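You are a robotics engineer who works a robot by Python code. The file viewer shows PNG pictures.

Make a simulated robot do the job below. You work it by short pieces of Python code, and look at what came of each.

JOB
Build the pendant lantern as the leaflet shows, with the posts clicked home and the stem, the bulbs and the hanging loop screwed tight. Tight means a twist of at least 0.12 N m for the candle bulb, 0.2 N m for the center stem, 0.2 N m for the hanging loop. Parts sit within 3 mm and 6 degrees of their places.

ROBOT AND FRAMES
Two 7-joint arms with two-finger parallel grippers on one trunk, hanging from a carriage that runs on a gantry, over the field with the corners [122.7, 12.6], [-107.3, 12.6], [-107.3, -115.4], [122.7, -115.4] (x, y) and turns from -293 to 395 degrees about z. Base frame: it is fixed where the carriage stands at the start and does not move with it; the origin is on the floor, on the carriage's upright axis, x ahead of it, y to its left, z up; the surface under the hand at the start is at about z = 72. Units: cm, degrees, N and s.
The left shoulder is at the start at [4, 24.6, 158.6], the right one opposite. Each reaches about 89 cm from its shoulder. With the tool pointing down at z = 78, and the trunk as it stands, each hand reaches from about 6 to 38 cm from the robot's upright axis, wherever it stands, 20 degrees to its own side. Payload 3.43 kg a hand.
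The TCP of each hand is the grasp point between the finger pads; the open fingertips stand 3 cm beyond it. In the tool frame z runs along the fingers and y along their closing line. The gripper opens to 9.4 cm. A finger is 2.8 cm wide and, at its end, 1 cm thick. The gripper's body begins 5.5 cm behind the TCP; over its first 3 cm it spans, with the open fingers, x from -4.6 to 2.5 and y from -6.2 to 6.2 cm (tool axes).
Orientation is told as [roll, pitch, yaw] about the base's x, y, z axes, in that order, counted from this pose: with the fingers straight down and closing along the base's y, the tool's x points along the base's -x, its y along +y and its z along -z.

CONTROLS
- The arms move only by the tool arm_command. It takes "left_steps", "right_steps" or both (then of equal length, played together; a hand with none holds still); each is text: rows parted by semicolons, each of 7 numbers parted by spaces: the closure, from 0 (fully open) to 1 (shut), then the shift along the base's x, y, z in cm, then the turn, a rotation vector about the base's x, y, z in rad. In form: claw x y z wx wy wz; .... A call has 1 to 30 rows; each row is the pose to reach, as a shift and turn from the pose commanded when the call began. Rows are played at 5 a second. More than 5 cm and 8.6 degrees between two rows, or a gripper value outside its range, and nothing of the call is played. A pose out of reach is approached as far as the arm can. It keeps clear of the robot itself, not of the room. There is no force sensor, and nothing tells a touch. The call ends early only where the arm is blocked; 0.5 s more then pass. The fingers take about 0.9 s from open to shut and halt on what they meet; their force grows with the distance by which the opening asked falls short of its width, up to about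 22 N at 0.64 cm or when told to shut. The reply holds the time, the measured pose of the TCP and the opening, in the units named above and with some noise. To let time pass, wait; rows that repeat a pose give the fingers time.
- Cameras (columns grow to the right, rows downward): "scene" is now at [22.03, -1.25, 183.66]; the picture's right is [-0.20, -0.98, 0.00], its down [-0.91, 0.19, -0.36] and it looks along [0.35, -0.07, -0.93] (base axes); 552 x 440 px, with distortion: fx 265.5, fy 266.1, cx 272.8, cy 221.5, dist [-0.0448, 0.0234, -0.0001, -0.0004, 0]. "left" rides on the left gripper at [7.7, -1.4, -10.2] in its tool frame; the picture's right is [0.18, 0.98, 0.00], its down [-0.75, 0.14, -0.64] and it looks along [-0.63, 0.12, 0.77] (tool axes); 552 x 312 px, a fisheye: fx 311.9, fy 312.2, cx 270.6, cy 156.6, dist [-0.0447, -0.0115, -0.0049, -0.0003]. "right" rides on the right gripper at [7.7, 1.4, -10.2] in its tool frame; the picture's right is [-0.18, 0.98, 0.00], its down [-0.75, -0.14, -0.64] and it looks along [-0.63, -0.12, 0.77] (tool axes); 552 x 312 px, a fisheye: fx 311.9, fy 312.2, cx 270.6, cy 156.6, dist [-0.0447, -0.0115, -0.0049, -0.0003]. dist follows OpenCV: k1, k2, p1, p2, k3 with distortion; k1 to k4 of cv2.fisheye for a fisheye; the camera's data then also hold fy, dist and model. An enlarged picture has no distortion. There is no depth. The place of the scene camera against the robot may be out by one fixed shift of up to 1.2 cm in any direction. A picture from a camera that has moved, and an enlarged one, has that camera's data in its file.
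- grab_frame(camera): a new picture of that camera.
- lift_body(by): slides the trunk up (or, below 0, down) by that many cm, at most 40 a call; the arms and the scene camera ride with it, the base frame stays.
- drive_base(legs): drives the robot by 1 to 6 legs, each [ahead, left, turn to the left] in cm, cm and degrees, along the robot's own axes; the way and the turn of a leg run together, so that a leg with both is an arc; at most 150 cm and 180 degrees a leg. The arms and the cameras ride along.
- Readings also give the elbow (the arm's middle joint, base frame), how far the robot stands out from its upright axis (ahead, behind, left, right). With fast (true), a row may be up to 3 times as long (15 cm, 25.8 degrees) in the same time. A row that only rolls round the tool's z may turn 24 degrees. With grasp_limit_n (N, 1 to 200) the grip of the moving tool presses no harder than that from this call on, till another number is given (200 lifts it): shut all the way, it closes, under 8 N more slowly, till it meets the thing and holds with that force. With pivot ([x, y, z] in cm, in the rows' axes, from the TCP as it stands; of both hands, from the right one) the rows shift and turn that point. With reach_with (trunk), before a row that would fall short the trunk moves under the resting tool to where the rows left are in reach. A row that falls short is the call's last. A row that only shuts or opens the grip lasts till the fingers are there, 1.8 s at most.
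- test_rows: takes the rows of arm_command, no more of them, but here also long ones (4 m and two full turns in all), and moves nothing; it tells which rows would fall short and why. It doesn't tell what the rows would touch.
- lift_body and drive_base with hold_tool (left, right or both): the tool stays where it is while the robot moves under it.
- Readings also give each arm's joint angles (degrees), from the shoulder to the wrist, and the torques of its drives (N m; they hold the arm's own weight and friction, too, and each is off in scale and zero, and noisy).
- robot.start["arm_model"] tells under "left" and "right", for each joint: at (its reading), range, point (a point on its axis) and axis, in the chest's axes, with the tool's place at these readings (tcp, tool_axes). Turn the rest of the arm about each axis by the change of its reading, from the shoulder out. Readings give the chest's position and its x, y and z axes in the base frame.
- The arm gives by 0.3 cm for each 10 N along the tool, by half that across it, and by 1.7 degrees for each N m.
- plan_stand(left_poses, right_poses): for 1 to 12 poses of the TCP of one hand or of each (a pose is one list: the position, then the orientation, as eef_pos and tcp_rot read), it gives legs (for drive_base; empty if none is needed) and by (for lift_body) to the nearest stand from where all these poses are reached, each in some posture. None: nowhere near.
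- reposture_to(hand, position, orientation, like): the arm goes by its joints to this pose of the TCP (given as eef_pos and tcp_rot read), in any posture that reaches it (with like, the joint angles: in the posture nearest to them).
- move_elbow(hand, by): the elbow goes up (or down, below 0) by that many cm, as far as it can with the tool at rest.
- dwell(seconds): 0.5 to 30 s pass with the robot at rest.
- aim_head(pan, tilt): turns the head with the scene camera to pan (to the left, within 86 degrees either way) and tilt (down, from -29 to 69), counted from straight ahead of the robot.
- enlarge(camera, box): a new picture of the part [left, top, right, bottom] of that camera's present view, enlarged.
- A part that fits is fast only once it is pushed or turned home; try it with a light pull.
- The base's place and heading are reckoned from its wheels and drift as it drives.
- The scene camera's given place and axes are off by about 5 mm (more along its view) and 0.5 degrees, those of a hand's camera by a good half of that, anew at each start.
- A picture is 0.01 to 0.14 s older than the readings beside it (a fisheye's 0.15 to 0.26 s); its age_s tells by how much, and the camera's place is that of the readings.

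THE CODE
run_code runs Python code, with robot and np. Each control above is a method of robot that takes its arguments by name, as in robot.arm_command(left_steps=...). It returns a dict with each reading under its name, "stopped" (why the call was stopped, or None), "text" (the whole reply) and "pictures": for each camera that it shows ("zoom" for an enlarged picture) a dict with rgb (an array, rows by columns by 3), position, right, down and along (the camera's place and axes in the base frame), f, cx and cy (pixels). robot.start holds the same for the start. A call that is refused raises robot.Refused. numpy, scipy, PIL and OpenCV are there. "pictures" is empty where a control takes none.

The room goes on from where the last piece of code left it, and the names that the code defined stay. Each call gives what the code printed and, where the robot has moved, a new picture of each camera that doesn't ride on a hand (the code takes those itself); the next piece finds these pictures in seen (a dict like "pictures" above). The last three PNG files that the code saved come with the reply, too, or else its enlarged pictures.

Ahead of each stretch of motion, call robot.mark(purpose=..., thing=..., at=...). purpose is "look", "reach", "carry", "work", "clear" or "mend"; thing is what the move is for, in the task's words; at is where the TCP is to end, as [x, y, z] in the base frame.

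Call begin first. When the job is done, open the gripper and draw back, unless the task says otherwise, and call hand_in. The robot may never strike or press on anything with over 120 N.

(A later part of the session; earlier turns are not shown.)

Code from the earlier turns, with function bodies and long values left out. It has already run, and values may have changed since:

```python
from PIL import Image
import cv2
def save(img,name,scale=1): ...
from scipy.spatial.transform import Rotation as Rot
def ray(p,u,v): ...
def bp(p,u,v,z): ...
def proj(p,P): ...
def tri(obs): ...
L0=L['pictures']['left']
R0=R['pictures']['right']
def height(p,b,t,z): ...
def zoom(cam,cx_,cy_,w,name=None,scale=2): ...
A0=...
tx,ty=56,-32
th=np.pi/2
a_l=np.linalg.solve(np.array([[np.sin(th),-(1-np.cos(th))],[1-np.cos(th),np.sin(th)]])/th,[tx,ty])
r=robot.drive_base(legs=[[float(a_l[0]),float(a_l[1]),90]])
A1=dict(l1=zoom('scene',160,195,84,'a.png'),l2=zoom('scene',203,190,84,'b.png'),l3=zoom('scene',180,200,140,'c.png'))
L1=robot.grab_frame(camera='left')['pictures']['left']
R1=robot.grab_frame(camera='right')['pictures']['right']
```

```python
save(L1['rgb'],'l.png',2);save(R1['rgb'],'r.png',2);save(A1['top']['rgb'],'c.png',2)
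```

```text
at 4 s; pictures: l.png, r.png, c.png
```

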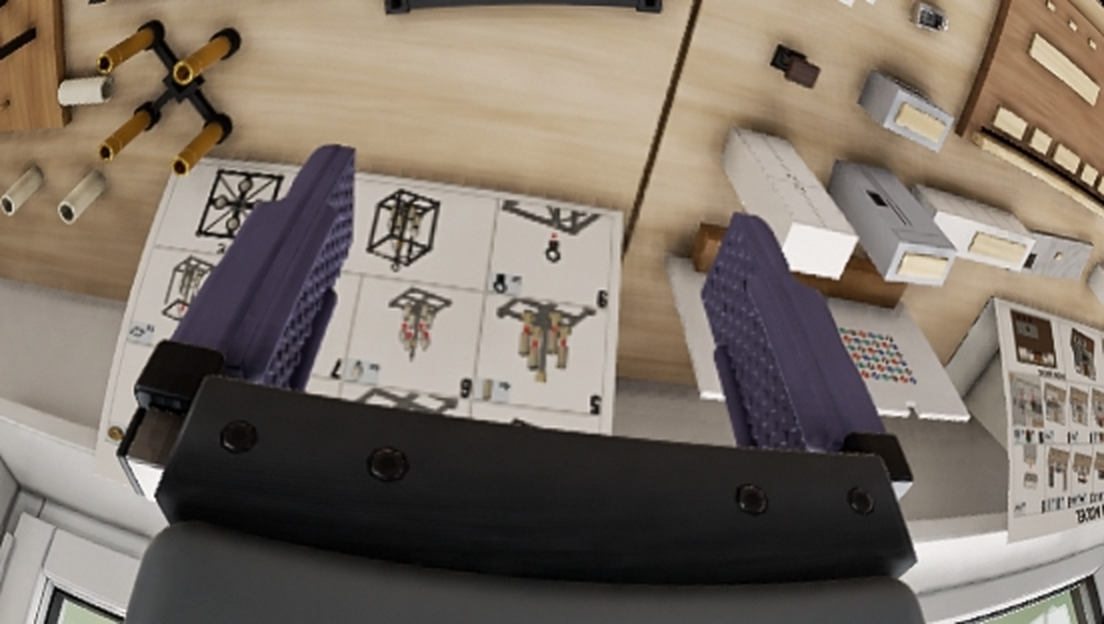

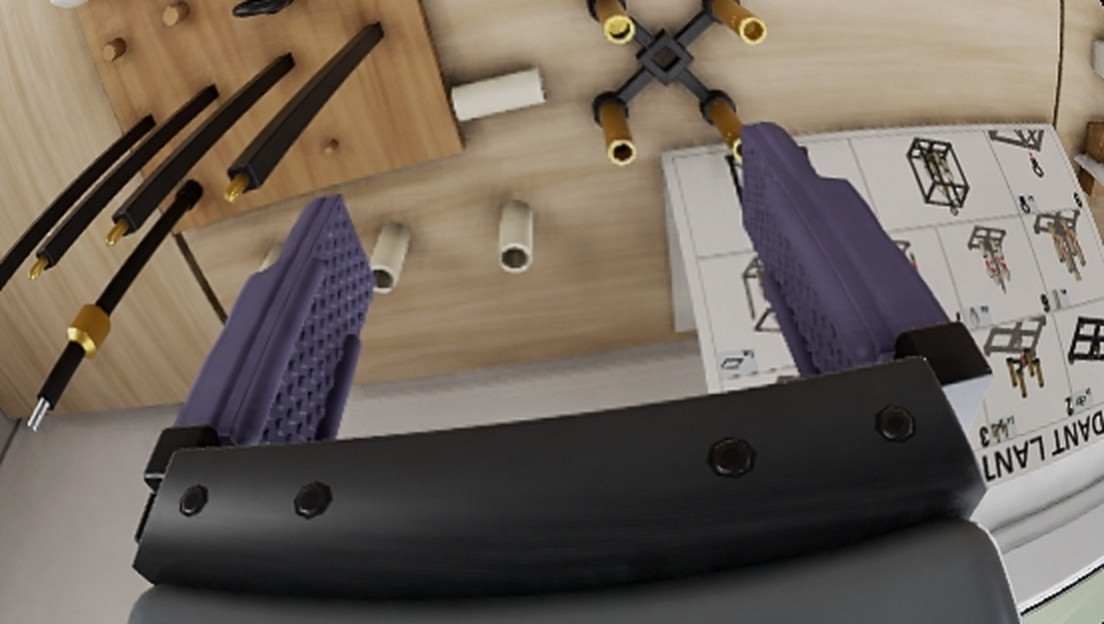

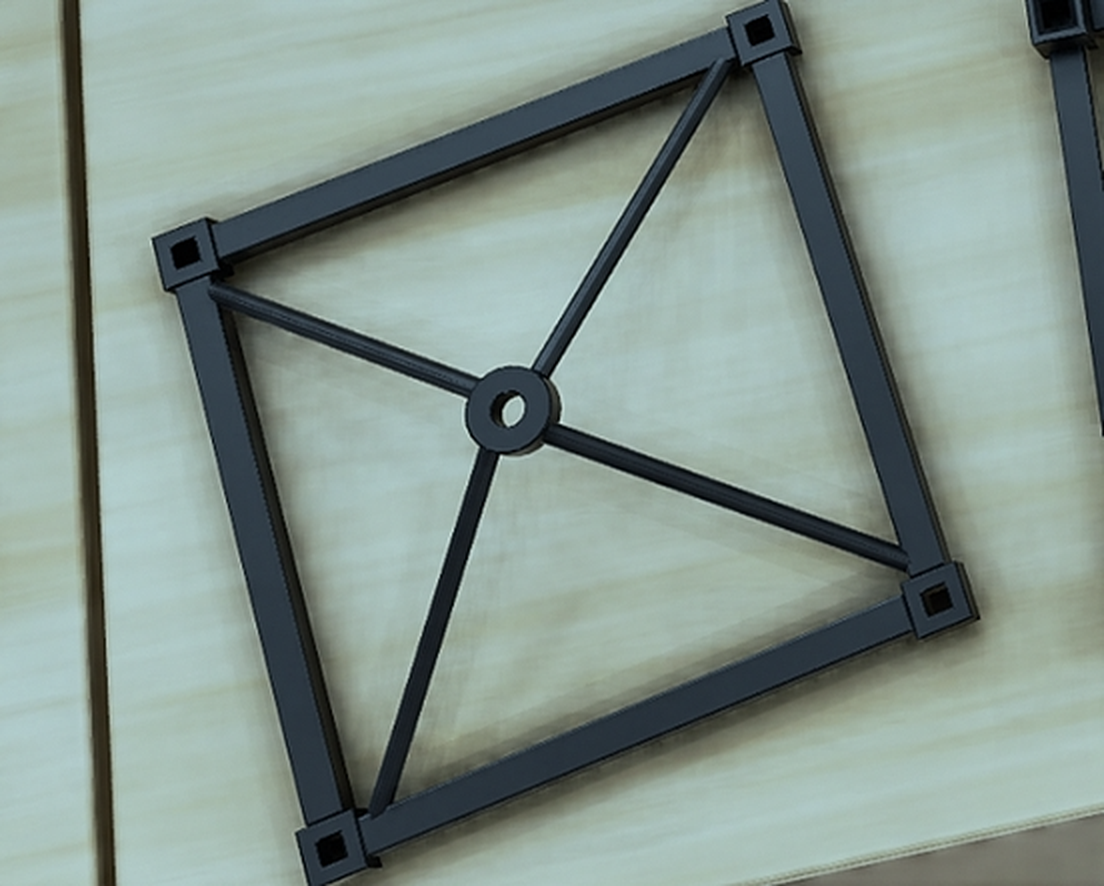

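```python
A1['Rclu']=zoom('right',315,60,200,'a.png');A1['Lclu']=zoom('left',75,60,150,'b.png');save(A1['clu']['rgb'],'c.png',2)
print(A1['Rclu']['rgb'].shape,{k:v for k,v in A1['Rclu'].items() if k!='rgb'})
```

```text
(552, 552, 3) {'position': array([ 56.87,  12.73, 116.31]), 'right': array([-0.98,  0.19, -0.  ]), 'down': array([0.15, 0.75, 0.64]), 'along': array([ 0.12,  0.63, -0.77]), 'f': 718.3, 'cx': 143.2, 'cy': 540.1, 'age_s': 0.183}
at 4 s; pictures: a.png, b.png, c.png
```

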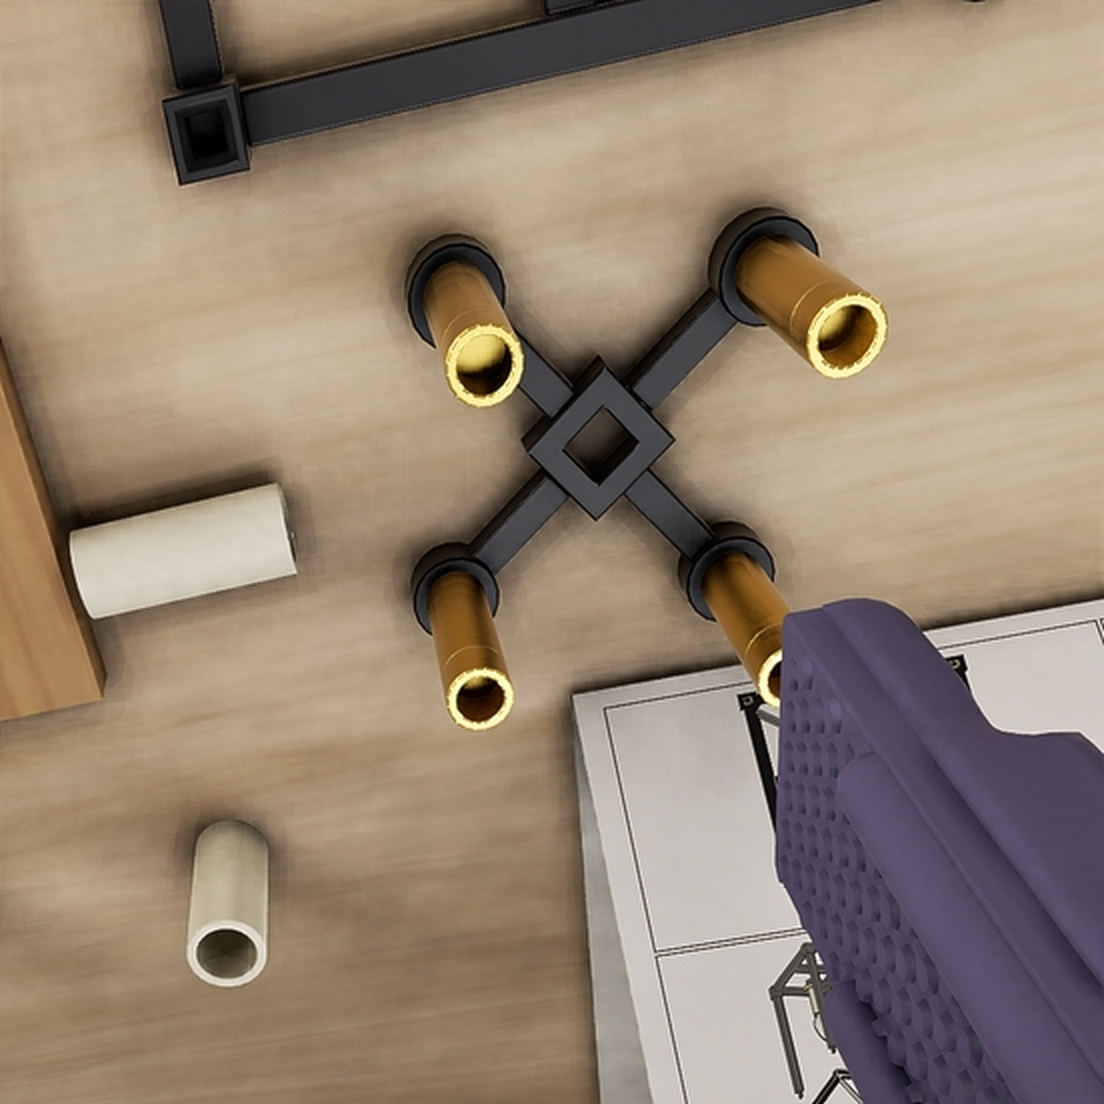

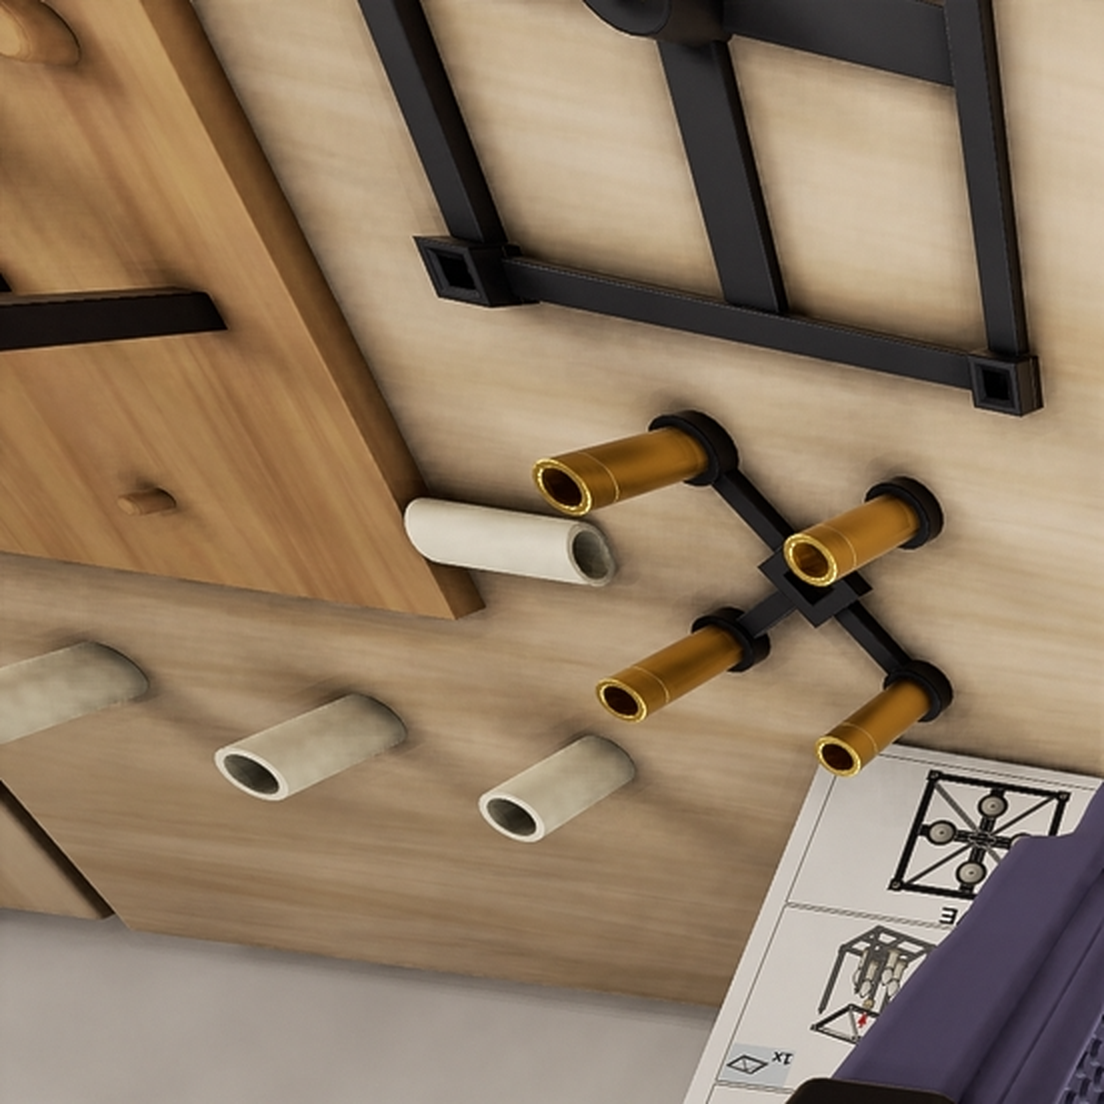

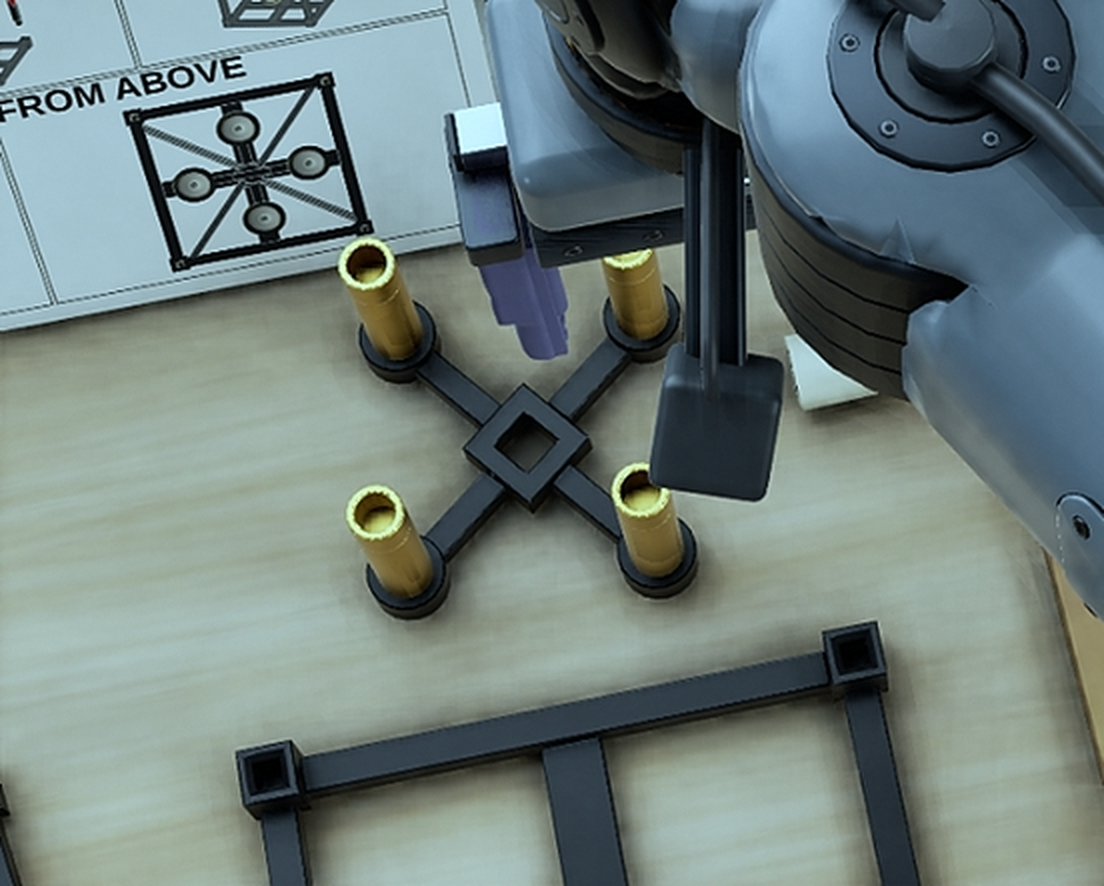

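```python
A1['Rpost']=zoom('right',110,62,220,'a.png');A1['Rstem']=zoom('right',70,165,140,'b.png');save(A0['clu']['rgb'],'c.png',2)
```

```text
at 4 s; pictures: a.png, b.png, c.png
```

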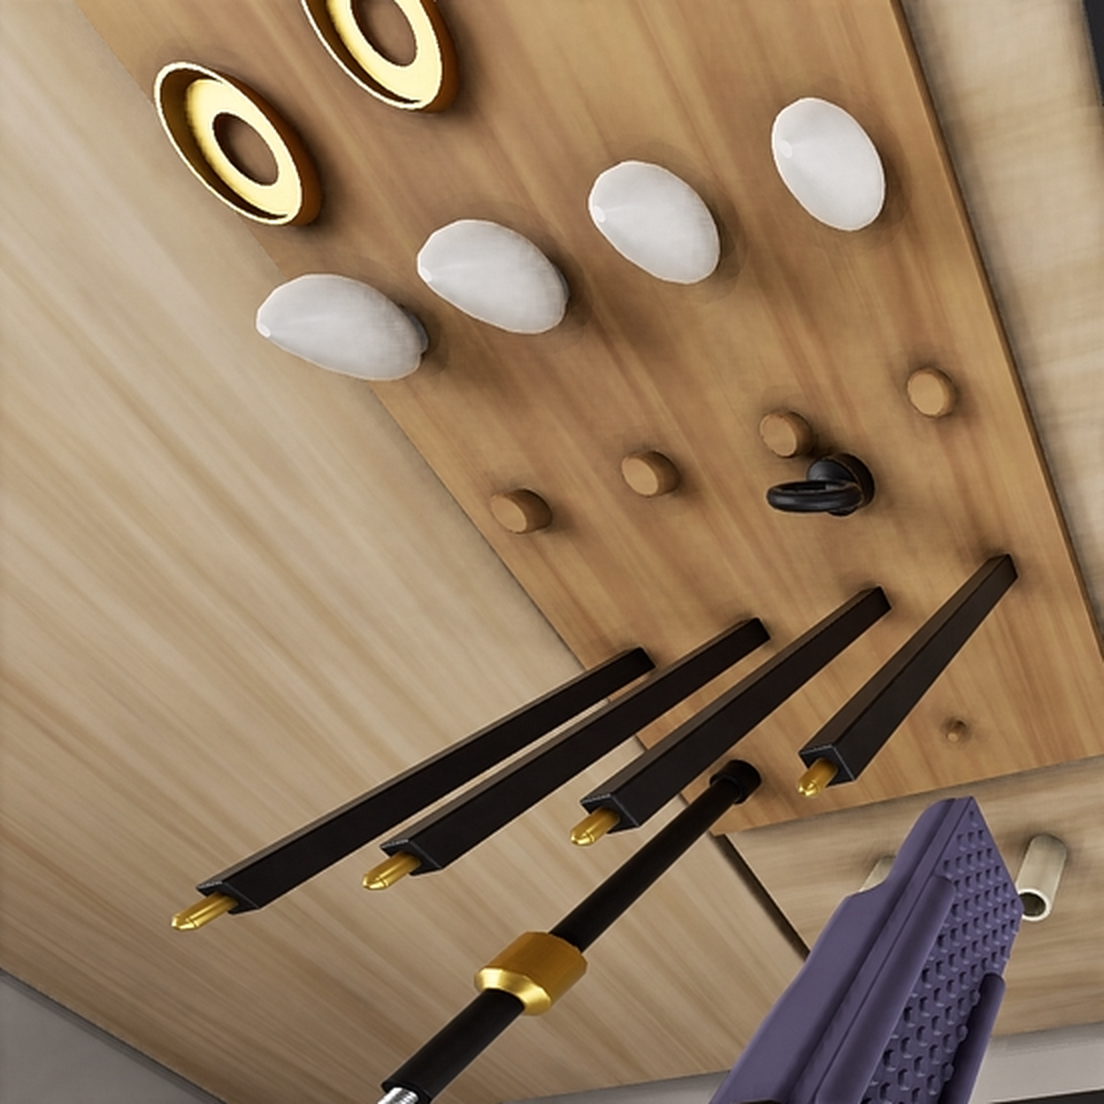

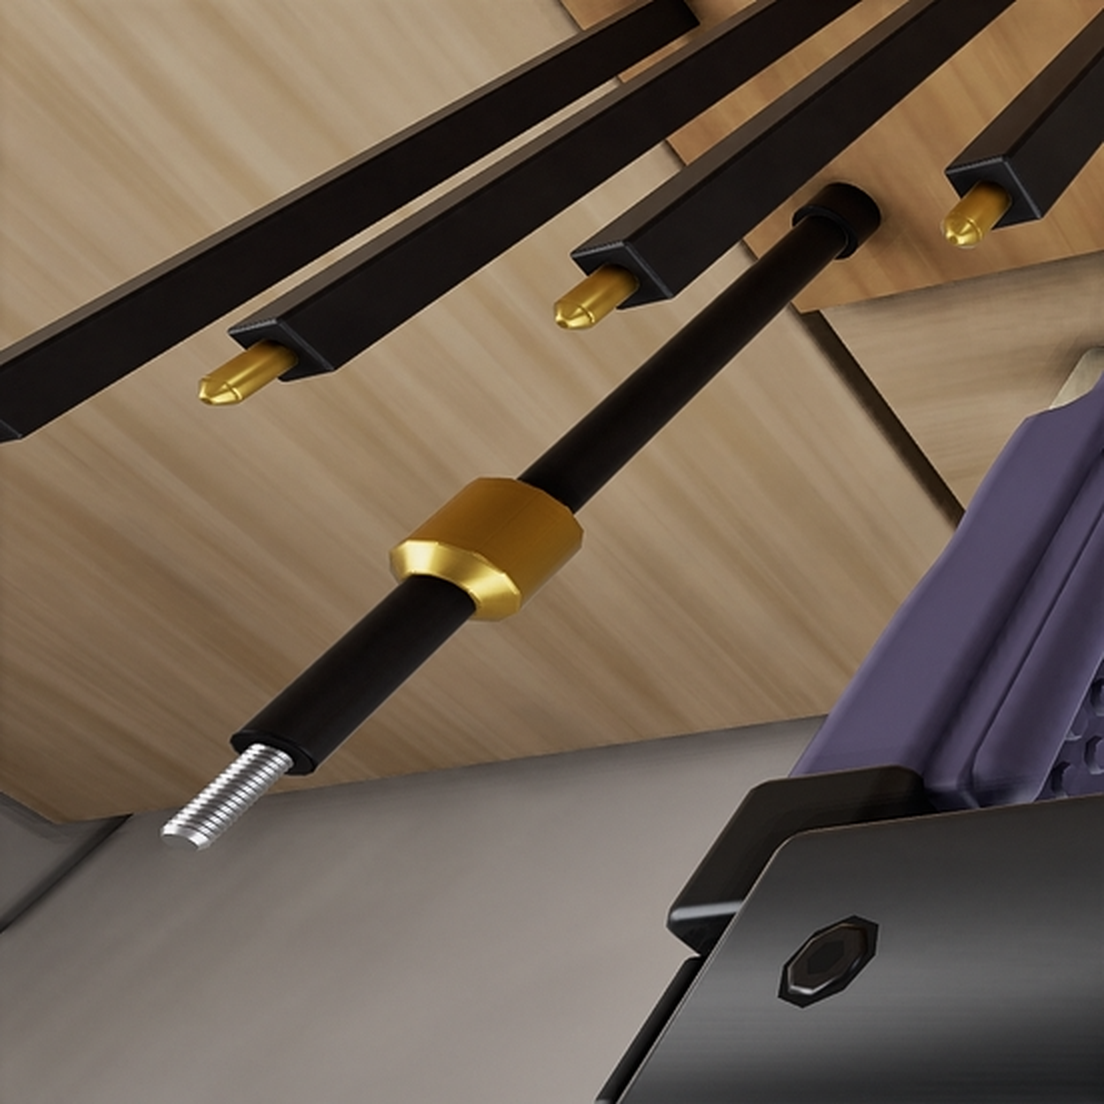

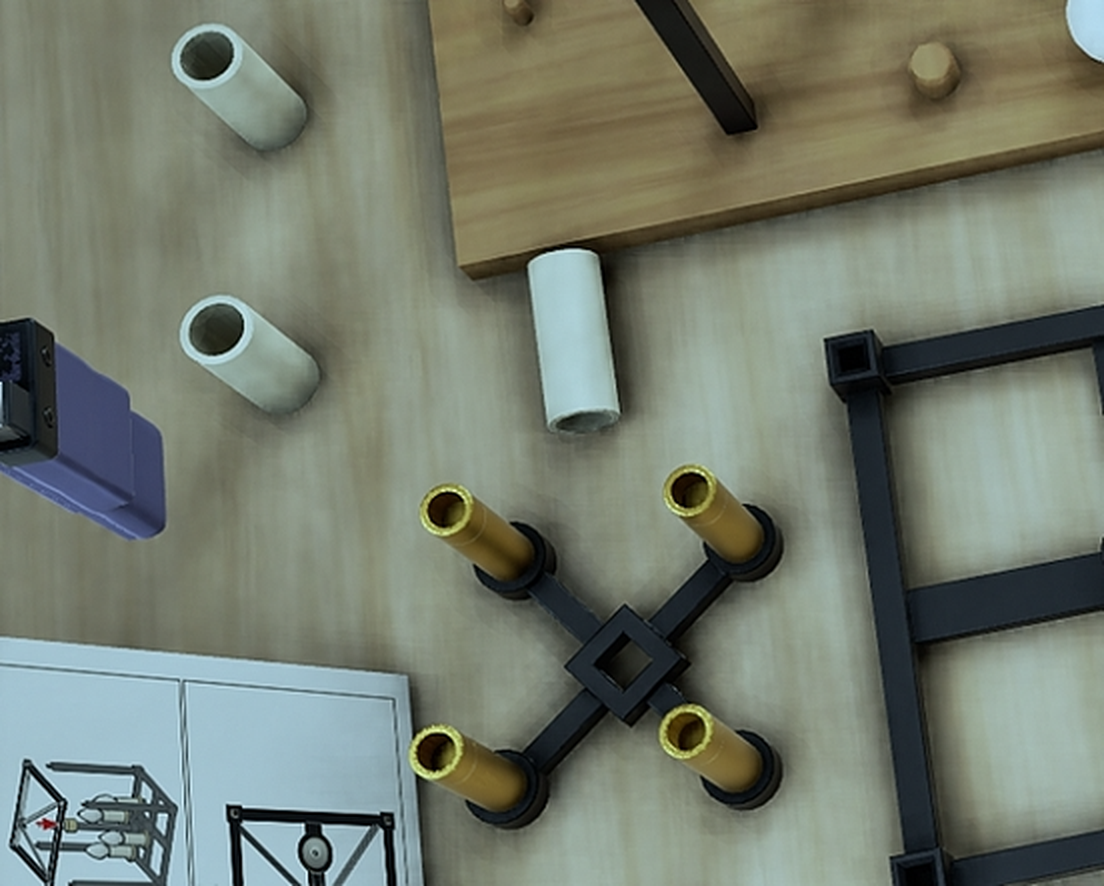

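```python
from scipy.optimize import least_squares
for i in range(4):
    q=robot.grab_frame(camera='right');p=q['pictures']['right'];print(np.round(p['position'],3).tolist(),np.round(p['along'],4).tolist(),list(q.keys()))
OBS=[]
def add(p,cam,stand,sig=1.0,sc=2,**pts):
    for n,(u,v) in pts.items(): OBS.append((p,cam,stand,n,(u+0.5)/sc-0.5,(v+0.5)/sc-0.5,sig))
add(A0['clu'],'scene',0,cNE=(446,510),cSE=(689,490),cNW=(436,752),cSW=(685,733),hub=(624,660),bNE=(852,355),s1=(216,328),s2=(207,55),g1=(932,66))
add(A0['base'],'scene',0,bNE=(240,227),bNW=(307,752),bSW=(858,640),stud=(530,403),cSE=(76,361),cSW=(72,604),tSE=(836,837))
add(A0['top'],'scene',0,tSE=(715,48),tNE=(185,265),tSW=(930,610),tNW=(370,855),thub=(540,435))
add(A0['board'],'scene',0,stem=(55,19),p3=(344,186),p2=(370,380),p1=(394,583),s3=(48,535),s2=(50,806),g4=(694,324),g3=(721,483),g2=(749,646),g1=(778,817),b4=(851,224),b3=(884,383),b2=(913,549),b1=(951,724))
add(A1['base'],'scene',1,bNW=(217,196),bNE=(800,75),bSW=(306,809),bSE=(925,673),stud=(552,411),tSE=(95,789))
add(A1['top'],'scene',1,tNW=(185,250),tNE=(759,30),tSW=(330,847),tSE=(937,598),thub=(508,409))
add(A1['clu'],'scene',1,cNW=(367,263),cSW=(376,512),cSE=(641,488),hub=(527,442),bNW=(267,771),bNE=(853,652))
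add(A1['board'],'scene',1,s2=(218,160),s3=(514,116),stem=(870,27),p2=(494,392),p3=(731,338),p4=(965,288),g3=(660,777),g4=(856,733))
add(A1['cups'],'scene',1,b1=(268,442),b4=(895,294),g3=(597,178),g4=(793,134))
add(A1['Rclu'],'right',1,cSE=(484,365),cSW=(847,334),cNE=(480,697),hub=(602,443),bNE=(207,136),s1=(226,953))
add(A1['Lclu'],'left',1,cSE=(562,486),cSW=(811,558),cNE=(621,699),cNW=(838,755),bNE=(452,271),bNW=(995,382),s1=(511,816),s2=(251,773))
add(A1['Rpost'],'right',1,b1=(784,149),b2=(598,213),b3=(424,272),b4=(263,328),g1=(928,393),g2=(781,434),g3=(644,474),g4=(513,513),p1=(806,789),p2=(576,839),p3=(366,882),p4=(174,924),s1=(1034,905))
add(A1['Rstem'],'right',1,sig=2,p1=(958,234),p2=(563,317),p3=(204,392),stem=(184,838))
add(L0,'left',0,s1=(546,202),s2=(520,306),s3=(495,391),cSE=(338,61),cNE=(453,87),bNE=(302,100),bSE=(119,92))
add(R0,'right',0,bSE=(574,83),bNE=(826,55),cSE=(921,8),cNE=(1003,27),s1=(1042,122),s2=(1022,225),s3=(990,315))
CAL={c:np.zeros(6) for c in('scene','left','right')}
def corr(p,c,st=None):
    M=np.stack([p['right'],p['down'],p['along']],1).astype(float)
    U,_,Vt=np.linalg.svd(M);M=U@Vt
    o=np.array(p['position'])+M@c[:3]; M=M@Rot.from_rotvec(np.radians(c[3:])).as_matrix()
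    if st is not None:
        Rz=Rot.from_euler('z',st[2],degrees=True).as_matrix(); c0=np.array([55,10,0.]); o=Rz@(o-c0)+c0+np.array([st[0],st[1],0]); M=Rz@M
    q=dict(p);q.update(position=o,right=M[:,0],down=M[:,1],along=M[:,2]);return q
def BA(OBS,verbose=True,fixed={}):
    names=sorted({o[3] for o in OBS}-set(fixed)); cams=['scene','left','right']; stands=sorted({o[2] for o in OBS}-{1})
    X0=np.array([tri([(o[0],o[4],o[5]) for o in OBS if o[3]==n])[0] for n in names])
    pics={}
    for o in OBS: pics.setdefault(id(o[0]),[]).append(o)
    def un(x):
        return {c:x[6*i:6*i+6] for i,c in enumerate(cams)},{s:x[18+3*i:21+3*i] for i,s in enumerate(stands)},{**dict(zip(names,x[18+3*len(stands):].reshape(-1,3))),**fixed}
    def f(x,det=False):
        C,St,P=un(x);r=[];lab=[]
        for os_ in pics.values():
            q=corr(os_[0][0],C[os_[0][1]],St.get(os_[0][2]))
            uv=np.atleast_2d(proj(q,[P[o[3]] for o in os_]))
            e=(uv-np.array([[o[4],o[5]] for o in os_]))/np.array([[o[6]] for o in os_]);r+=list(e.ravel());lab+=[(o[1],o[2],o[3]) for o in os_]
        if det: return np.array(r).reshape(-1,2),lab
        r+=list(C['scene']/[.8,.8,1,.4,.4,.4])+list(C['left']/[.2,.2,.25,.25,.25,.25])+list(C['right']/[.2,.2,.25,.25,.25,.25])
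        for s in stands:r+=list(St[s]/[2,2,1.5])
        return np.array(r)
    s=least_squares(f,np.r_[np.zeros(18+3*len(stands)),X0.ravel()],loss='soft_l1')
    C,St,P=un(s.x);e,lab=f(s.x,True)
    sd=np.sqrt(np.diag(np.linalg.inv(s.jac.T@s.jac)));Cs,_,Ps=un(sd)
    if verbose:
        print('rms',np.sqrt((e**2).mean()));[print(c,C[c],Cs[c]) for c in C];print(St)
        print([(l,np.round(x,1).tolist()) for l,x in zip(lab,e) if np.hypot(*x)>2])
    return C,St,P,Ps
C,St,P,Ps=BA(OBS)
for n in P:print(n,P[n],Ps[n])
```

```text
[56.87, 12.73, 116.31] [0.1219, 0.6297, -0.7672] ['stopped', 'text', 'taken', 'pictures']
[56.87, 12.73, 116.31] [0.1219, 0.6297, -0.7672] ['stopped', 'text', 'taken', 'pictures']
[56.87, 12.73, 116.31] [0.1219, 0.6297, -0.7672] ['stopped', 'text', 'taken', 'pictures']
[56.87, 12.73, 116.31] [0.1219, 0.6297, -0.7672] ['stopped', 'text', 'taken', 'pictures']
rms 5.6365485259027235
scene [-0.77  0.05  0.32 -0.61 -0.34 -0.35] [0.36 0.33 0.66 0.1  0.17 0.25]
left [ 0.    0.04 -0.93 -0.28  0.38  0.48] [0.19 0.18 0.64 0.27 0.31 0.26]
right [-0.02 -0.04  0.46  0.06  0.01  0.27] [0.19 0.18 0.64 0.16 0.18 0.23]
{0: array([-0.68, -0.54,  0.01])}
[(('scene', 0, 'bNE'), [-0.4, 2.4]), (('scene', 0, 'b1'), [-2.1, 0.4]), (('right', 1, 's1'), [80.5, -12.4]), (('left', 0, 'cSE'), [0.7, 4.4]), (('left', 0, 'cNE'), [-0.0, 3.6]), (('left', 0, 'bNE'), [-1.2, 3.4]), (('left', 0, 'bSE'), [6.1, 1.0]), (('right', 0, 'bNE'), [0.0, 6.3]), (('right', 0, 'cSE'), [0.1, 5.3]), (('right', 0, 'cNE'), [-0.4, 5.3]), (('right', 0, 's1'), [-0.5, 4.7]), (('right', 0, 's2'), [-1.3, 3.7]), (('right', 0, 's3'), [0.1, 3.7])]
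b1 [70.49  5.71 79.6 ] [0.35 0.4  0.81]
b2 [77.74  5.89 79.61] [0.45 0.41 0.85]
b3 [85.02  5.98 79.49] [0.53 0.42 0.85]
b4 [92.02  6.21 79.8 ] [0.55 0.44 0.79]
bNE [59.68 17.27 73.96] [0.25 0.45 0.85]
bNW [40.63 17.29 73.73] [0.18 0.45 0.84]
bSE [59.73 -1.67 72.11] [0.28 0.39 1.14]
bSW [40.72 -1.85 74.14] [0.21 0.38 0.88]
cNE [54.99 30.38 79.96] [0.23 0.54 0.78]
cNW [46.85 31.32 79.93] [0.2  0.55 0.79]
cSE [54.04 22.24 79.91] [0.21 0.48 0.78]
cSW [45.87 23.21 79.92] [0.19 0.48 0.77]
g1 [70.26 12.77 74.79] [0.41 0.44 1.  ]
g2 [77.24 12.87 75.32] [0.58 0.45 1.16]
g3 [84.74 13.12 74.78] [0.48 0.45 0.85]
g4 [92.   13.27 74.8 ] [0.55 0.47 0.85]
hub [50.46 26.64 73.23] [0.21 0.52 0.87]
p1 [70.   20.33 97.58] [0.48 0.51 0.81]
p2 [77.19 20.43 97.64] [0.41 0.48 0.64]
p3 [84.43 20.59 97.65] [0.47 0.49 0.64]
p4 [91.6  20.72 97.68] [0.54 0.5  0.64]
s1 [63.83 38.43 78.05] [0.31 0.62 0.83]
s2 [74.42 38.2  78.05] [0.4  0.63 0.86]
s3 [85.57 37.76 78.03] [0.51 0.63 0.87]
stem [ 90.27  28.3  100.58] [0.52 0.55 0.62]
stud [50.18  7.65 77.86] [0.21 0.4  0.85]
tNE [30.94 18.85 72.94] [0.23 0.47 0.89]
tNW [12.25 15.43 73.02] [0.38 0.48 0.89]
tSE [34.43  0.11 73.19] [0.22 0.39 0.89]
tSW [15.73 -3.32 73.29] [0.35 0.41 0.89]
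thub [23.3   7.73 77.4 ] [0.28 0.43 0.85]
at 4 s; pictures: none, as the robot has not moved
```

```python
for n,a,b in [('cSE',(618,27),(484,365)),('cSW',(751,30),(847,334)),('cNE',(622,151),(480,697)),('hub',(663,57),(602,443)),('s1',(515,258),(226,953))]:
    w=ray(A1['Rclu'],b[0]/2-.25,b[1]/2-.25); print(n,proj(R1,R1['position']+w*40)*2+.5,a)
OBS=[o if not(o[0] is A1['Rpost'] and o[3]=='s1') else o[:3]+('s2',)+o[4:] for o in OBS]
C,St,P,Ps=BA(OBS)
for n in P:print(n,P[n],Ps[n])
```

```text
cSE [619.88  29.68] (618, 27)
cSW [753.89  30.58] (751, 30)
cNE [622.9  152.28] (622, 151)
hub [667.51  58.91] (663, 57)
s1 [515.4  258.42] (515, 258)
rms 1.1618156280022736
scene [-0.75  0.06  0.34 -0.61 -0.35 -0.36] [0.36 0.33 0.65 0.11 0.17 0.25]
left [ 0.    0.04 -0.93 -0.27  0.38  0.47] [0.19 0.18 0.64 0.27 0.31 0.26]
right [-0.02 -0.03  0.46  0.07  0.01  0.27] [0.19 0.18 0.64 0.16 0.18 0.23]
{0: array([-0.67, -0.55,  0.01])}
[(('scene', 0, 'bNE'), [-0.4, 2.3]), (('scene', 0, 'b1'), [-2.1, 0.4]), (('left', 0, 'cSE'), [0.8, 4.4]), (('left', 0, 'cNE'), [-0.0, 3.7]), (('left', 0, 'bNE'), [-1.2, 3.4]), (('left', 0, 'bSE'), [6.0, 1.1]), (('right', 0, 'bNE'), [0.1, 6.2]), (('right', 0, 'cSE'), [0.1, 5.2]), (('right', 0, 'cNE'), [-0.4, 5.3]), (('right', 0, 's1'), [-0.5, 4.5]), (('right', 0, 's2'), [-1.1, 3.6]), (('right', 0, 's3'), [0.1, 3.6])]
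b1 [70.49  5.71 79.62] [0.35 0.4  0.8 ]
b2 [77.73  5.89 79.64] [0.45 0.41 0.85]
b3 [84.99  5.98 79.54] [0.53 0.42 0.85]
b4 [92.    6.22 79.83] [0.54 0.44 0.79]
bNE [59.68 17.26 73.96] [0.25 0.45 0.84]
bNW [40.63 17.28 73.73] [0.18 0.45 0.84]
bSE [59.73 -1.67 72.13] [0.28 0.39 1.14]
bSW [40.73 -1.86 74.15] [0.21 0.38 0.88]
cNE [54.99 30.38 79.95] [0.23 0.53 0.78]
cNW [46.84 31.32 79.93] [0.2  0.54 0.78]
cSE [54.04 22.24 79.9 ] [0.21 0.48 0.77]
cSW [45.87 23.2  79.91] [0.19 0.48 0.77]
g1 [70.26 12.77 74.8 ] [0.41 0.44 0.99]
g2 [77.21 12.87 75.38] [0.58 0.45 1.15]
g3 [84.73 13.12 74.82] [0.48 0.45 0.85]
g4 [91.98 13.27 74.83] [0.55 0.46 0.85]
hub [50.46 26.64 73.22] [0.21 0.51 0.87]
p1 [69.97 20.31 97.62] [0.48 0.51 0.81]
p2 [77.18 20.42 97.66] [0.41 0.48 0.64]
p3 [84.41 20.58 97.66] [0.47 0.49 0.64]
p4 [91.58 20.71 97.7 ] [0.53 0.5  0.64]
s1 [63.81 38.41 78.06] [0.31 0.61 0.83]
s2 [74.39 38.2  78.08] [0.4  0.62 0.85]
s3 [85.55 37.76 78.03] [0.51 0.63 0.86]
stem [ 90.25  28.29 100.6 ] [0.52 0.55 0.62]
stud [50.18  7.64 77.87] [0.21 0.4  0.85]
tNE [30.95 18.84 72.95] [0.23 0.47 0.89]
tNW [12.26 15.41 73.03] [0.38 0.48 0.89]
tSE [34.44  0.1  73.2 ] [0.22 0.39 0.88]
tSW [15.74 -3.33 73.31] [0.35 0.41 0.89]
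thub [23.31  7.71 77.41] [0.28 0.43 0.85]
at 4 s; pictures: none, as the robot has not moved
```

```python
def corr(p,c,st=None,sh=None):
    M=np.stack([p['right'],p['down'],p['along']],1).astype(float)
    U,_,Vt=np.linalg.svd(M);M=U@Vt
    o=np.array(p['position'])+M@c[:3]; M=M@Rot.from_rotvec(np.radians(c[3:6])).as_matrix()
    if sh is not None: o=o+sh
    if st is not None:
        Rz=Rot.from_euler('z',st[2],degrees=True).as_matrix(); c0=np.array([55,10,0.]); o=Rz@(o-c0)+c0+np.array([st[0],st[1],0]); M=Rz@M
    q=dict(p);q.update(position=o,right=M[:,0],down=M[:,1],along=M[:,2]);return q
def BA(OBS,verbose=True,fixed={},ref=1,picsig=(0.03,0.06)):
    cnt={}
    for o in OBS: cnt[o[3]]=cnt.get(o[3],0)+1
    OBS=[o for o in OBS if cnt[o[3]]>1 or o[3] in fixed]
    names=sorted({o[3] for o in OBS}-set(fixed)); cams=['scene','left','right']; stands=sorted({o[2] for o in OBS}-{ref})
    X0=np.array([tri([(o[0],o[4],o[5]) for o in OBS if o[3]==n])[0] for n in names])
    pics={}
    for o in OBS: pics.setdefault(id(o[0]),[]).append(o)
    key=lambda o:(o[1],)+tuple(np.round(o[0]['position'],2))
    poses=sorted({key(o) for o in OBS}); ns=len(stands);npz=len(poses)
    def un(x):
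        C={c:x[6*i:6*i+6] for i,c in enumerate(cams)};C['sh']=x[18:21]
        k=21+3*ns
        return C,{s:x[21+3*i:24+3*i] for i,s in enumerate(stands)},{**dict(zip(names,x[k+6*npz:].reshape(-1,3))),**fixed},dict(zip(poses,x[k:k+6*npz].reshape(-1,6)))
    def f(x,det=False):
        C,St,P,E=un(x);r=[];lab=[]
        for os_ in pics.values():
            o0=os_[0];q=corr(o0[0],C[o0[1]]+E[key(o0)],St.get(o0[2]),C['sh'] if o0[1]=='scene' else None)
            uv=np.atleast_2d(proj(q,[P[o[3]] for o in os_]))
            e=(uv-np.array([[o[4],o[5]] for o in os_]))/np.array([[o[6]] for o in os_]);r+=list(e.ravel());lab+=[(o[1],o[2],o[3]) for o in os_]
        r=np.array(r)
        if det: return r.reshape(-1,2),lab
        r=list(np.sign(r)*np.sqrt(2*(np.sqrt(1+r*r)-1)))
        r+=list(C['scene']/[.4,.4,.7,.4,.4,.4])+list(C['left']/[.2,.2,.3,.25,.25,.25])+list(C['right']/[.2,.2,.3,.25,.25,.25])+list(C['sh']/.7)
        for s in stands:r+=list(St[s]/[2,2,1.5])
        for e in E.values(): r+=list(e/([picsig[0]]*3+[picsig[1]]*3))
        return np.array(r)
    s=least_squares(f,np.r_[np.zeros(21+3*ns+6*npz),X0.ravel()])
    C,St,P,E=un(s.x);e,lab=f(s.x,True)
    sd=np.sqrt(np.diag(np.linalg.inv(s.jac.T@s.jac)));Cs,_,Ps,_=un(sd)
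    if verbose:
        print('rms',np.sqrt((e**2).mean()));[print(c,C[c],Cs[c]) for c in C];print(St)
        print([(l,np.round(x,1).tolist()) for l,x in zip(lab,e) if np.hypot(*x)>2])
    return C,St,P,Ps
C,St,P,Ps=BA(OBS)
for n in P:print(n,P[n],Ps[n])
```

```text
rms 0.4405580605010017
scene [-0.12  0.1   0.17 -0.58 -0.35 -0.13] [0.27 0.25 0.54 0.1  0.14 0.17]
left [ 0.03 -0.03 -0.46 -0.03  0.02 -0.05] [0.19 0.16 0.22 0.19 0.18 0.16]
right [-0.    0.06  0.45 -0.1  -0.09  0.29] [0.17 0.16 0.23 0.15 0.16 0.15]
sh [-0.53  0.43 -0.28] [0.13 0.14 0.54]
{0: array([ 0.1 , -0.14,  0.04])}
[(('scene', 0, 'b1'), [-2.4, 0.2]), (('left', 0, 'bNE'), [-2.1, -0.1])]
b1 [70.42  5.9  79.9 ] [0.28 0.2  0.44]
b2 [77.7   6.03 79.8 ] [0.37 0.21 0.52]
b3 [84.96  6.11 79.68] [0.44 0.22 0.52]
b4 [91.88  6.34 80.06] [0.43 0.23 0.42]
bNE [59.69 17.4  74.47] [0.21 0.21 0.45]
bNW [40.75 17.43 74.34] [0.17 0.21 0.45]
bSE [59.66 -1.51 74.35] [0.22 0.21 0.53]
bSW [40.73 -1.54 74.43] [0.18 0.21 0.52]
cNE [55.08 30.48 80.22] [0.2  0.26 0.4 ]
cNW [46.96 31.49 80.15] [0.18 0.27 0.41]
cSE [54.11 22.38 80.21] [0.18 0.22 0.39]
cSW [45.96 23.35 80.17] [0.17 0.22 0.39]
g1 [70.27 12.93 74.97] [0.36 0.21 0.71]
g2 [77.24 13.01 75.5 ] [0.54 0.22 0.93]
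g3 [84.63 13.22 75.11] [0.38 0.22 0.48]
g4 [91.86 13.36 75.11] [0.43 0.23 0.48]
hub [50.54 26.8  73.47] [0.18 0.25 0.49]
p1 [70.07 20.45 97.61] [0.43 0.28 0.56]
p2 [77.18 20.51 97.79] [0.32 0.23 0.3 ]
p3 [84.38 20.64 97.82] [0.37 0.23 0.29]
p4 [91.52 20.75 97.87] [0.42 0.24 0.29]
s1 [63.87 38.46 78.37] [0.25 0.32 0.44]
s2 [74.42 38.23 78.42] [0.32 0.33 0.46]
s3 [85.55 37.75 78.34] [0.41 0.34 0.5 ]
stem [ 90.23  28.31 100.76] [0.41 0.28 0.28]
stud [50.2   7.89 78.12] [0.18 0.2  0.49]
tNE [31.06 19.12 73.27] [0.2  0.23 0.53]
tNW [12.44 15.76 73.4 ] [0.3  0.24 0.54]
tSE [34.47  0.44 73.5 ] [0.19 0.21 0.5 ]
tSW [15.85 -2.92 73.65] [0.29 0.23 0.54]
thub [23.41  8.06 77.7 ] [0.23 0.21 0.49]
at 4 s; pictures: none, as the robot has not moved
```

```python
AM=robot.start['arm_model']
R0m=np.diag([-1.,1,-1])
def rpy2R(r): return Rot.from_euler('xyz',r,degrees=True).as_matrix()@R0m
def R2rpy(R): return Rot.from_matrix(R@R0m.T).as_euler('xyz',degrees=True)
def rodr(a,t):
    K=np.array([[0,-a[2],a[1]],[a[2],0,-a[0]],[-a[1],a[0],0]]);return np.eye(3)+np.sin(t)*K+(1-np.cos(t))*K@K
def fk(h,q,chest):
    m=AM[h];R=np.array(chest[1]);t=np.array(chest[0],float);pts=[];axs=[]
    for i in range(7):
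        a=np.array(m['axis'][i]);a=a/np.linalg.norm(a);p=np.array(m['point'][i])
        pts.append(R@p+t);axs.append(R@a)
        Ri=rodr(a,np.radians(q[i]-m['at'][i]));t=t+R@(p-Ri@p);R=R@Ri
    return R@np.array(m['tcp'])+t,R@np.array(m['tool_axes']).T,np.array(pts),np.array(axs)
def chest_of(r): return (np.array(r['chest position']),np.array(r['chest axes']).T)
def mkchest(x,y,z,hd=90): return (np.array([x,y,z]),Rot.from_euler('z',hd,degrees=True).as_matrix())
def ik(h,p,R,chest,q0,it=60,w=0.03):
    q=np.array(q0,float);rg=np.array(AM[h]['range']);mid=np.array([20,20,0,80,0,0,0.]);sc=np.array([100,60,90,70,60,115,400.])
    for k in range(it):
        P_,R_,pts,axs=fk(h,q,chest)
        e=np.r_[(p-P_)/30,Rot.from_matrix(R@R_.T).as_rotvec()]
        J=np.r_[np.cross(axs,P_-pts).T/30,axs.T]
        Ji=J.T@np.linalg.inv(J@J.T+1e-4*np.eye(6))
        lim=np.maximum(0,q-(rg[:,1]-15))-np.maximum(0,(rg[:,0]+15)-q)
        g=-(w*(q-mid)/sc**2*100+0.02*lim) if k<it-6 else np.zeros(7)
        d=Ji@e+(np.eye(7)-Ji@J)@g;d*=min(1,0.3/max(abs(d).max(),1e-9))
        q=np.clip(q+np.degrees(d),rg[:,0],rg[:,1])
    P_,R_,pts,_=fk(h,q,chest)
    err=np.linalg.norm(p-P_)+30*np.linalg.norm(Rot.from_matrix(R@R_.T).as_rotvec())
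    return q,err,np.min(np.minimum(q-rg[:,0],rg[:,1]-q)),pts
def Rz(a): return Rot.from_euler('z',a,degrees=True).as_matrix()
def TR(phi,al,cam='out'):
    """tool leaning by al toward azimuth phi; camera on the outer (lower) or inner side"""
    R=Rot.from_euler('y',al,degrees=True).as_matrix()@(np.diag([1.,-1,-1]) if cam=='out' else R0m)
    return Rz(phi)@R
ST=r if 'left_eef_pos' in r else None
for h in('left','right'):
    a=fk(h,ST[h+'_joint angles'],chest_of(ST));print(a[0],R2rpy(a[1]),ST[h+'_eef_pos'])
ctr=np.array([50.2,7.9])
def scan(h,ch,cam,z,al=40):
    out=[]
    for nm,az in(('E',0),('N',90),('W',180),('S',270)):
        p=np.r_[ctr+5.8*np.array([np.cos(np.radians(az)),np.sin(np.radians(az))]),z];s=''
        for d in range(-75,76,25):
            best=-1
            for q0 in([20,20,0,80,0,-60,120],[20,20,0,80,0,-60,-120],[20,20,0,80,0,-60,0]):
                q,e,m,_=ik(h,p,TR(az+d,al,cam),ch,q0,it=35)
                if e<0.2 and m>best: best=m;qb=q
            s+=(' %3d/%4d'%(best,qb[6]) if best>=0 else '   -     ')
        out.append(nm+s)
    return '\n'.join(out)
import time;t=time.time()
for h in('right','left'):
  for cam in('out','in'):
    print(h,cam);print(scan(h,mkchest(55.4,-32,135),cam,86))
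print(time.time()-t)
```

```text
[ 20.34  16.8  109.36] [ 0.01  0.03 89.72] [20.48, 16.89, 109.35]
[ 58.26  20.46 106.22] [-0.01  0.03 89.64] [58.21, 20.49, 106.22]
right out
E  38/  30  36/  30  41/  36  17/  21  15/  12  12/  -4   -     
N  11/   6   0/ -39   3/ -93   -        -        -        -     
W   -        -        -        -        3/ 133  12/ 119  22/  99
S   -        1/ 131  12/ 116  26/  76  38/  11  35/  22  40/  33
right in
E  15/ 155  14/-157  20/-151  16/-155  13/-158   -        -     
N  14/-157   -        3/  86   -        -        -        -     
W   -        -        -        -        3/ -49  12/ -68  22/ -69
S   -        1/ -52  12/ -55  26/-108  17/ 154  14/-157  18/-153
left out
E  24/  98  10/ 119   1/ 132   -        -        -        -     
N   -        -        -        2/ 143   6/ -76   1/-147  14/  10
W   -       13/  -9  14/   7  17/  19  38/  36  31/  38  30/  29
S  34/  32  28/   4  27/  13  26/ -16  14/ 117   2/ 131   -     
left in
E  24/ -69  10/ -68   1/ -51   -        -        -        -     
N   -        -        4/  46   5/  70   3/ -37   0/  28  13/-158
W   -        -       10/-161  14/-157  21/-150  20/-151  14/-157
S  19/-152  15/-156  14/ 157  23/-110  14/ -53   2/ -52   -     
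8.784300565719604
at 4 s; pictures: none, as the robot has not moved
```

```python
def stroke(h,ch,az,cam,al=35,z=86,mm=4):
    p=np.r_[ctr+5.8*np.array([np.cos(np.radians(az)),np.sin(np.radians(az))]),z];best=(0,0,0,None)
    for q0 in([20,30,0,70,0,-40,100],[20,30,0,70,0,-40,-100],[20,60,-60,70,0,-20,0]):
        q,e,m,_=ik(h,p,TR(az,al,cam),ch,q0,it=30)
        if e>0.2 or m<mm: continue
        rng=[]
        for s in(1,-1):
            qq=q;d=0
            while abs(d)<70:
                qq,e,m,_=ik(h,p,TR(az+d+s*14,al,cam),ch,qq,it=10)
                if e>0.3 or m<mm:break
                d+=s*14
            rng.append(d)
        if rng[0]-rng[1]>best[0]:best=(rng[0]-rng[1],rng[0],rng[1],q)
        if best[0]>=140:break
    return best
t=time.time()
for (x,y,z) in[(55,-32,145),(55,-22,145),(55,-22,153),(55,-12,150),(55,-12,158),(45,-20,150),(35,-20,150)]:
    ch=mkchest(x,y,z)
    print((x,y,z),' | '.join(h[0]+cam[0]+' '+' '.join('%s%d'%(n,stroke(h,ch,az,cam)[0]) for n,az in(('E',0),('N',90),('W',180),('S',270))) for h in('right','left') for cam in('out','in')),round(time.time()-t))
```

```text
(55, -32, 145) ro E140 N0 W0 S112 | ri E140 N0 W0 S140 | lo E84 N0 W140 S112 | li E84 N0 W112 S140 1
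(55, -22, 145) ro E140 N0 W0 S98 | ri E126 N0 W0 S84 | lo E112 N112 W140 S112 | li E140 N112 W84 S112 3
(55, -22, 153) ro E140 N0 W0 S98 | ri E140 N0 W0 S140 | lo E84 N56 W140 S112 | li E84 N56 W140 S126 5
(55, -12, 150) ro E140 N14 W0 S98 | ri E126 N28 W0 S98 | lo E140 N112 W140 S112 | li E140 N98 W140 S112 7
(55, -12, 158) ro E140 N0 W0 S84 | ri E140 N0 W0 S98 | lo E70 N140 W140 S112 | li E84 N140 W140 S126 9
(45, -20, 150) ro E140 N98 W140 S112 | ri E112 N112 W140 S126 | lo E0 N0 W140 S98 | li E0 N0 W126 S140 11
(35, -20, 150) ro E140 N140 W140 S140 | ri E140 N126 W140 S140 | lo E0 N0 W140 S70 | li E0 N0 W140 S84 13
at 4 s; pictures: none, as the robot has not moved
```

```python
def cc(p,cam): return corr(p,C[cam],None,C['sh'] if cam=='scene' else None)
def gboxes(h,gap):
    s=1.4 if h=='right' else -1.4; g=gap/2
    return dict(f1=([-1.4,g,-3.2],[1.4,g+1.6,1.0]),f2=([-1.4,-g-1.6,-3.2],[1.4,-g,1.0]),
      t1=([-1.0,g,1],[1.0,g+1.0,3]),t2=([-1.0,-g-1.0,1],[1.0,-g,3]),
      c1=([-2,g,-5.5],[2,g+1.7,-3.2]),c2=([-2,-g-1.7,-5.5],[2,-g,-3.2]),
      body=([-4.6,-6.2,-8.5],[2.5,6.2,-5.5]),body2=([-4.6,-4.6,-12],[3.5,4.6,-8.5]),wrist=([-4.2,-4.5,-23],[4.2,4.5,-12]),
      cam=([6.2,s-1.5,-13],[10.2,s+1.5,-9.2]),stalk=([3,s-1,-14.5],[8,s+1,-11.5]))
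def draw(p,name,segs=[],pts=[],scale=2,col=(255,0,0),crop=None):
    im=cv2.resize(np.ascontiguousarray(p['rgb']),None,fx=scale,fy=scale,interpolation=cv2.INTER_CUBIC)
    for i,s in enumerate(segs):
        s=np.array(s)
        if np.any((s-p['position'])@p['along']<0.5):continue
        uv=(np.atleast_2d(proj(p,s))+.5)*scale-.5
        cv2.polylines(im,[np.round(uv*16).astype(np.int32)],False,col,1,cv2.LINE_AA,4)
    for q in pts:
        u,v=(proj(p,q)+.5)*scale-.5;cv2.drawMarker(im,(int(round(u)),int(round(v))),(0,255,0),cv2.MARKER_CROSS,9,1)
    if crop: im=im[crop[1]:crop[3],crop[0]:crop[2]]
    if name: Image.fromarray(im).save(name)
    return im
def boxsegs(lo,hi,p,R):
    import itertools
    V=np.array(list(itertools.product(*zip(lo,hi))))
    return [[p+R@V[i],p+R@V[j]] for i in range(8) for j in range(i) if np.sum(V[i]!=V[j])==1]
def circ(c,r,n=(0,0,1),N=48):
    n=np.array(n,float);n/=np.linalg.norm(n);a=np.cross(n,[0,1,0] if abs(n[1])<.9 else [1,0,0]);a/=np.linalg.norm(a);b=np.cross(n,a);t=np.linspace(0,2*np.pi,N+1)[:,None]
    return np.array(c)+r*(np.cos(t)*a+np.sin(t)*b)
z=zoom('scene',118,240,110);z2=zoom('scene',258,212,100)
draw(cc(z,'scene'),'a.png',sum([boxsegs(*b,np.array(ST['left_eef_pos']),rpy2R(ST['left_tcp_rot'])) for b in gboxes('left',9.4).values()],[]))
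draw(cc(z2,'scene'),'b.png',sum([boxsegs(*b,np.array(ST['right_eef_pos']),rpy2R(ST['right_tcp_rot'])) for b in gboxes('right',9.4).values()],[]))
z3=zoom('right',270,150,400)
draw(cc(z3,'right'),'c.png',sum([boxsegs(*b,np.array(ST['right_eef_pos']),rpy2R(ST['right_tcp_rot'])) for k,b in gboxes('right',9.4).items() if k[0] in 'ft'],[]))
```

```text
at 4 s; pictures: a.png, b.png, c.png
```

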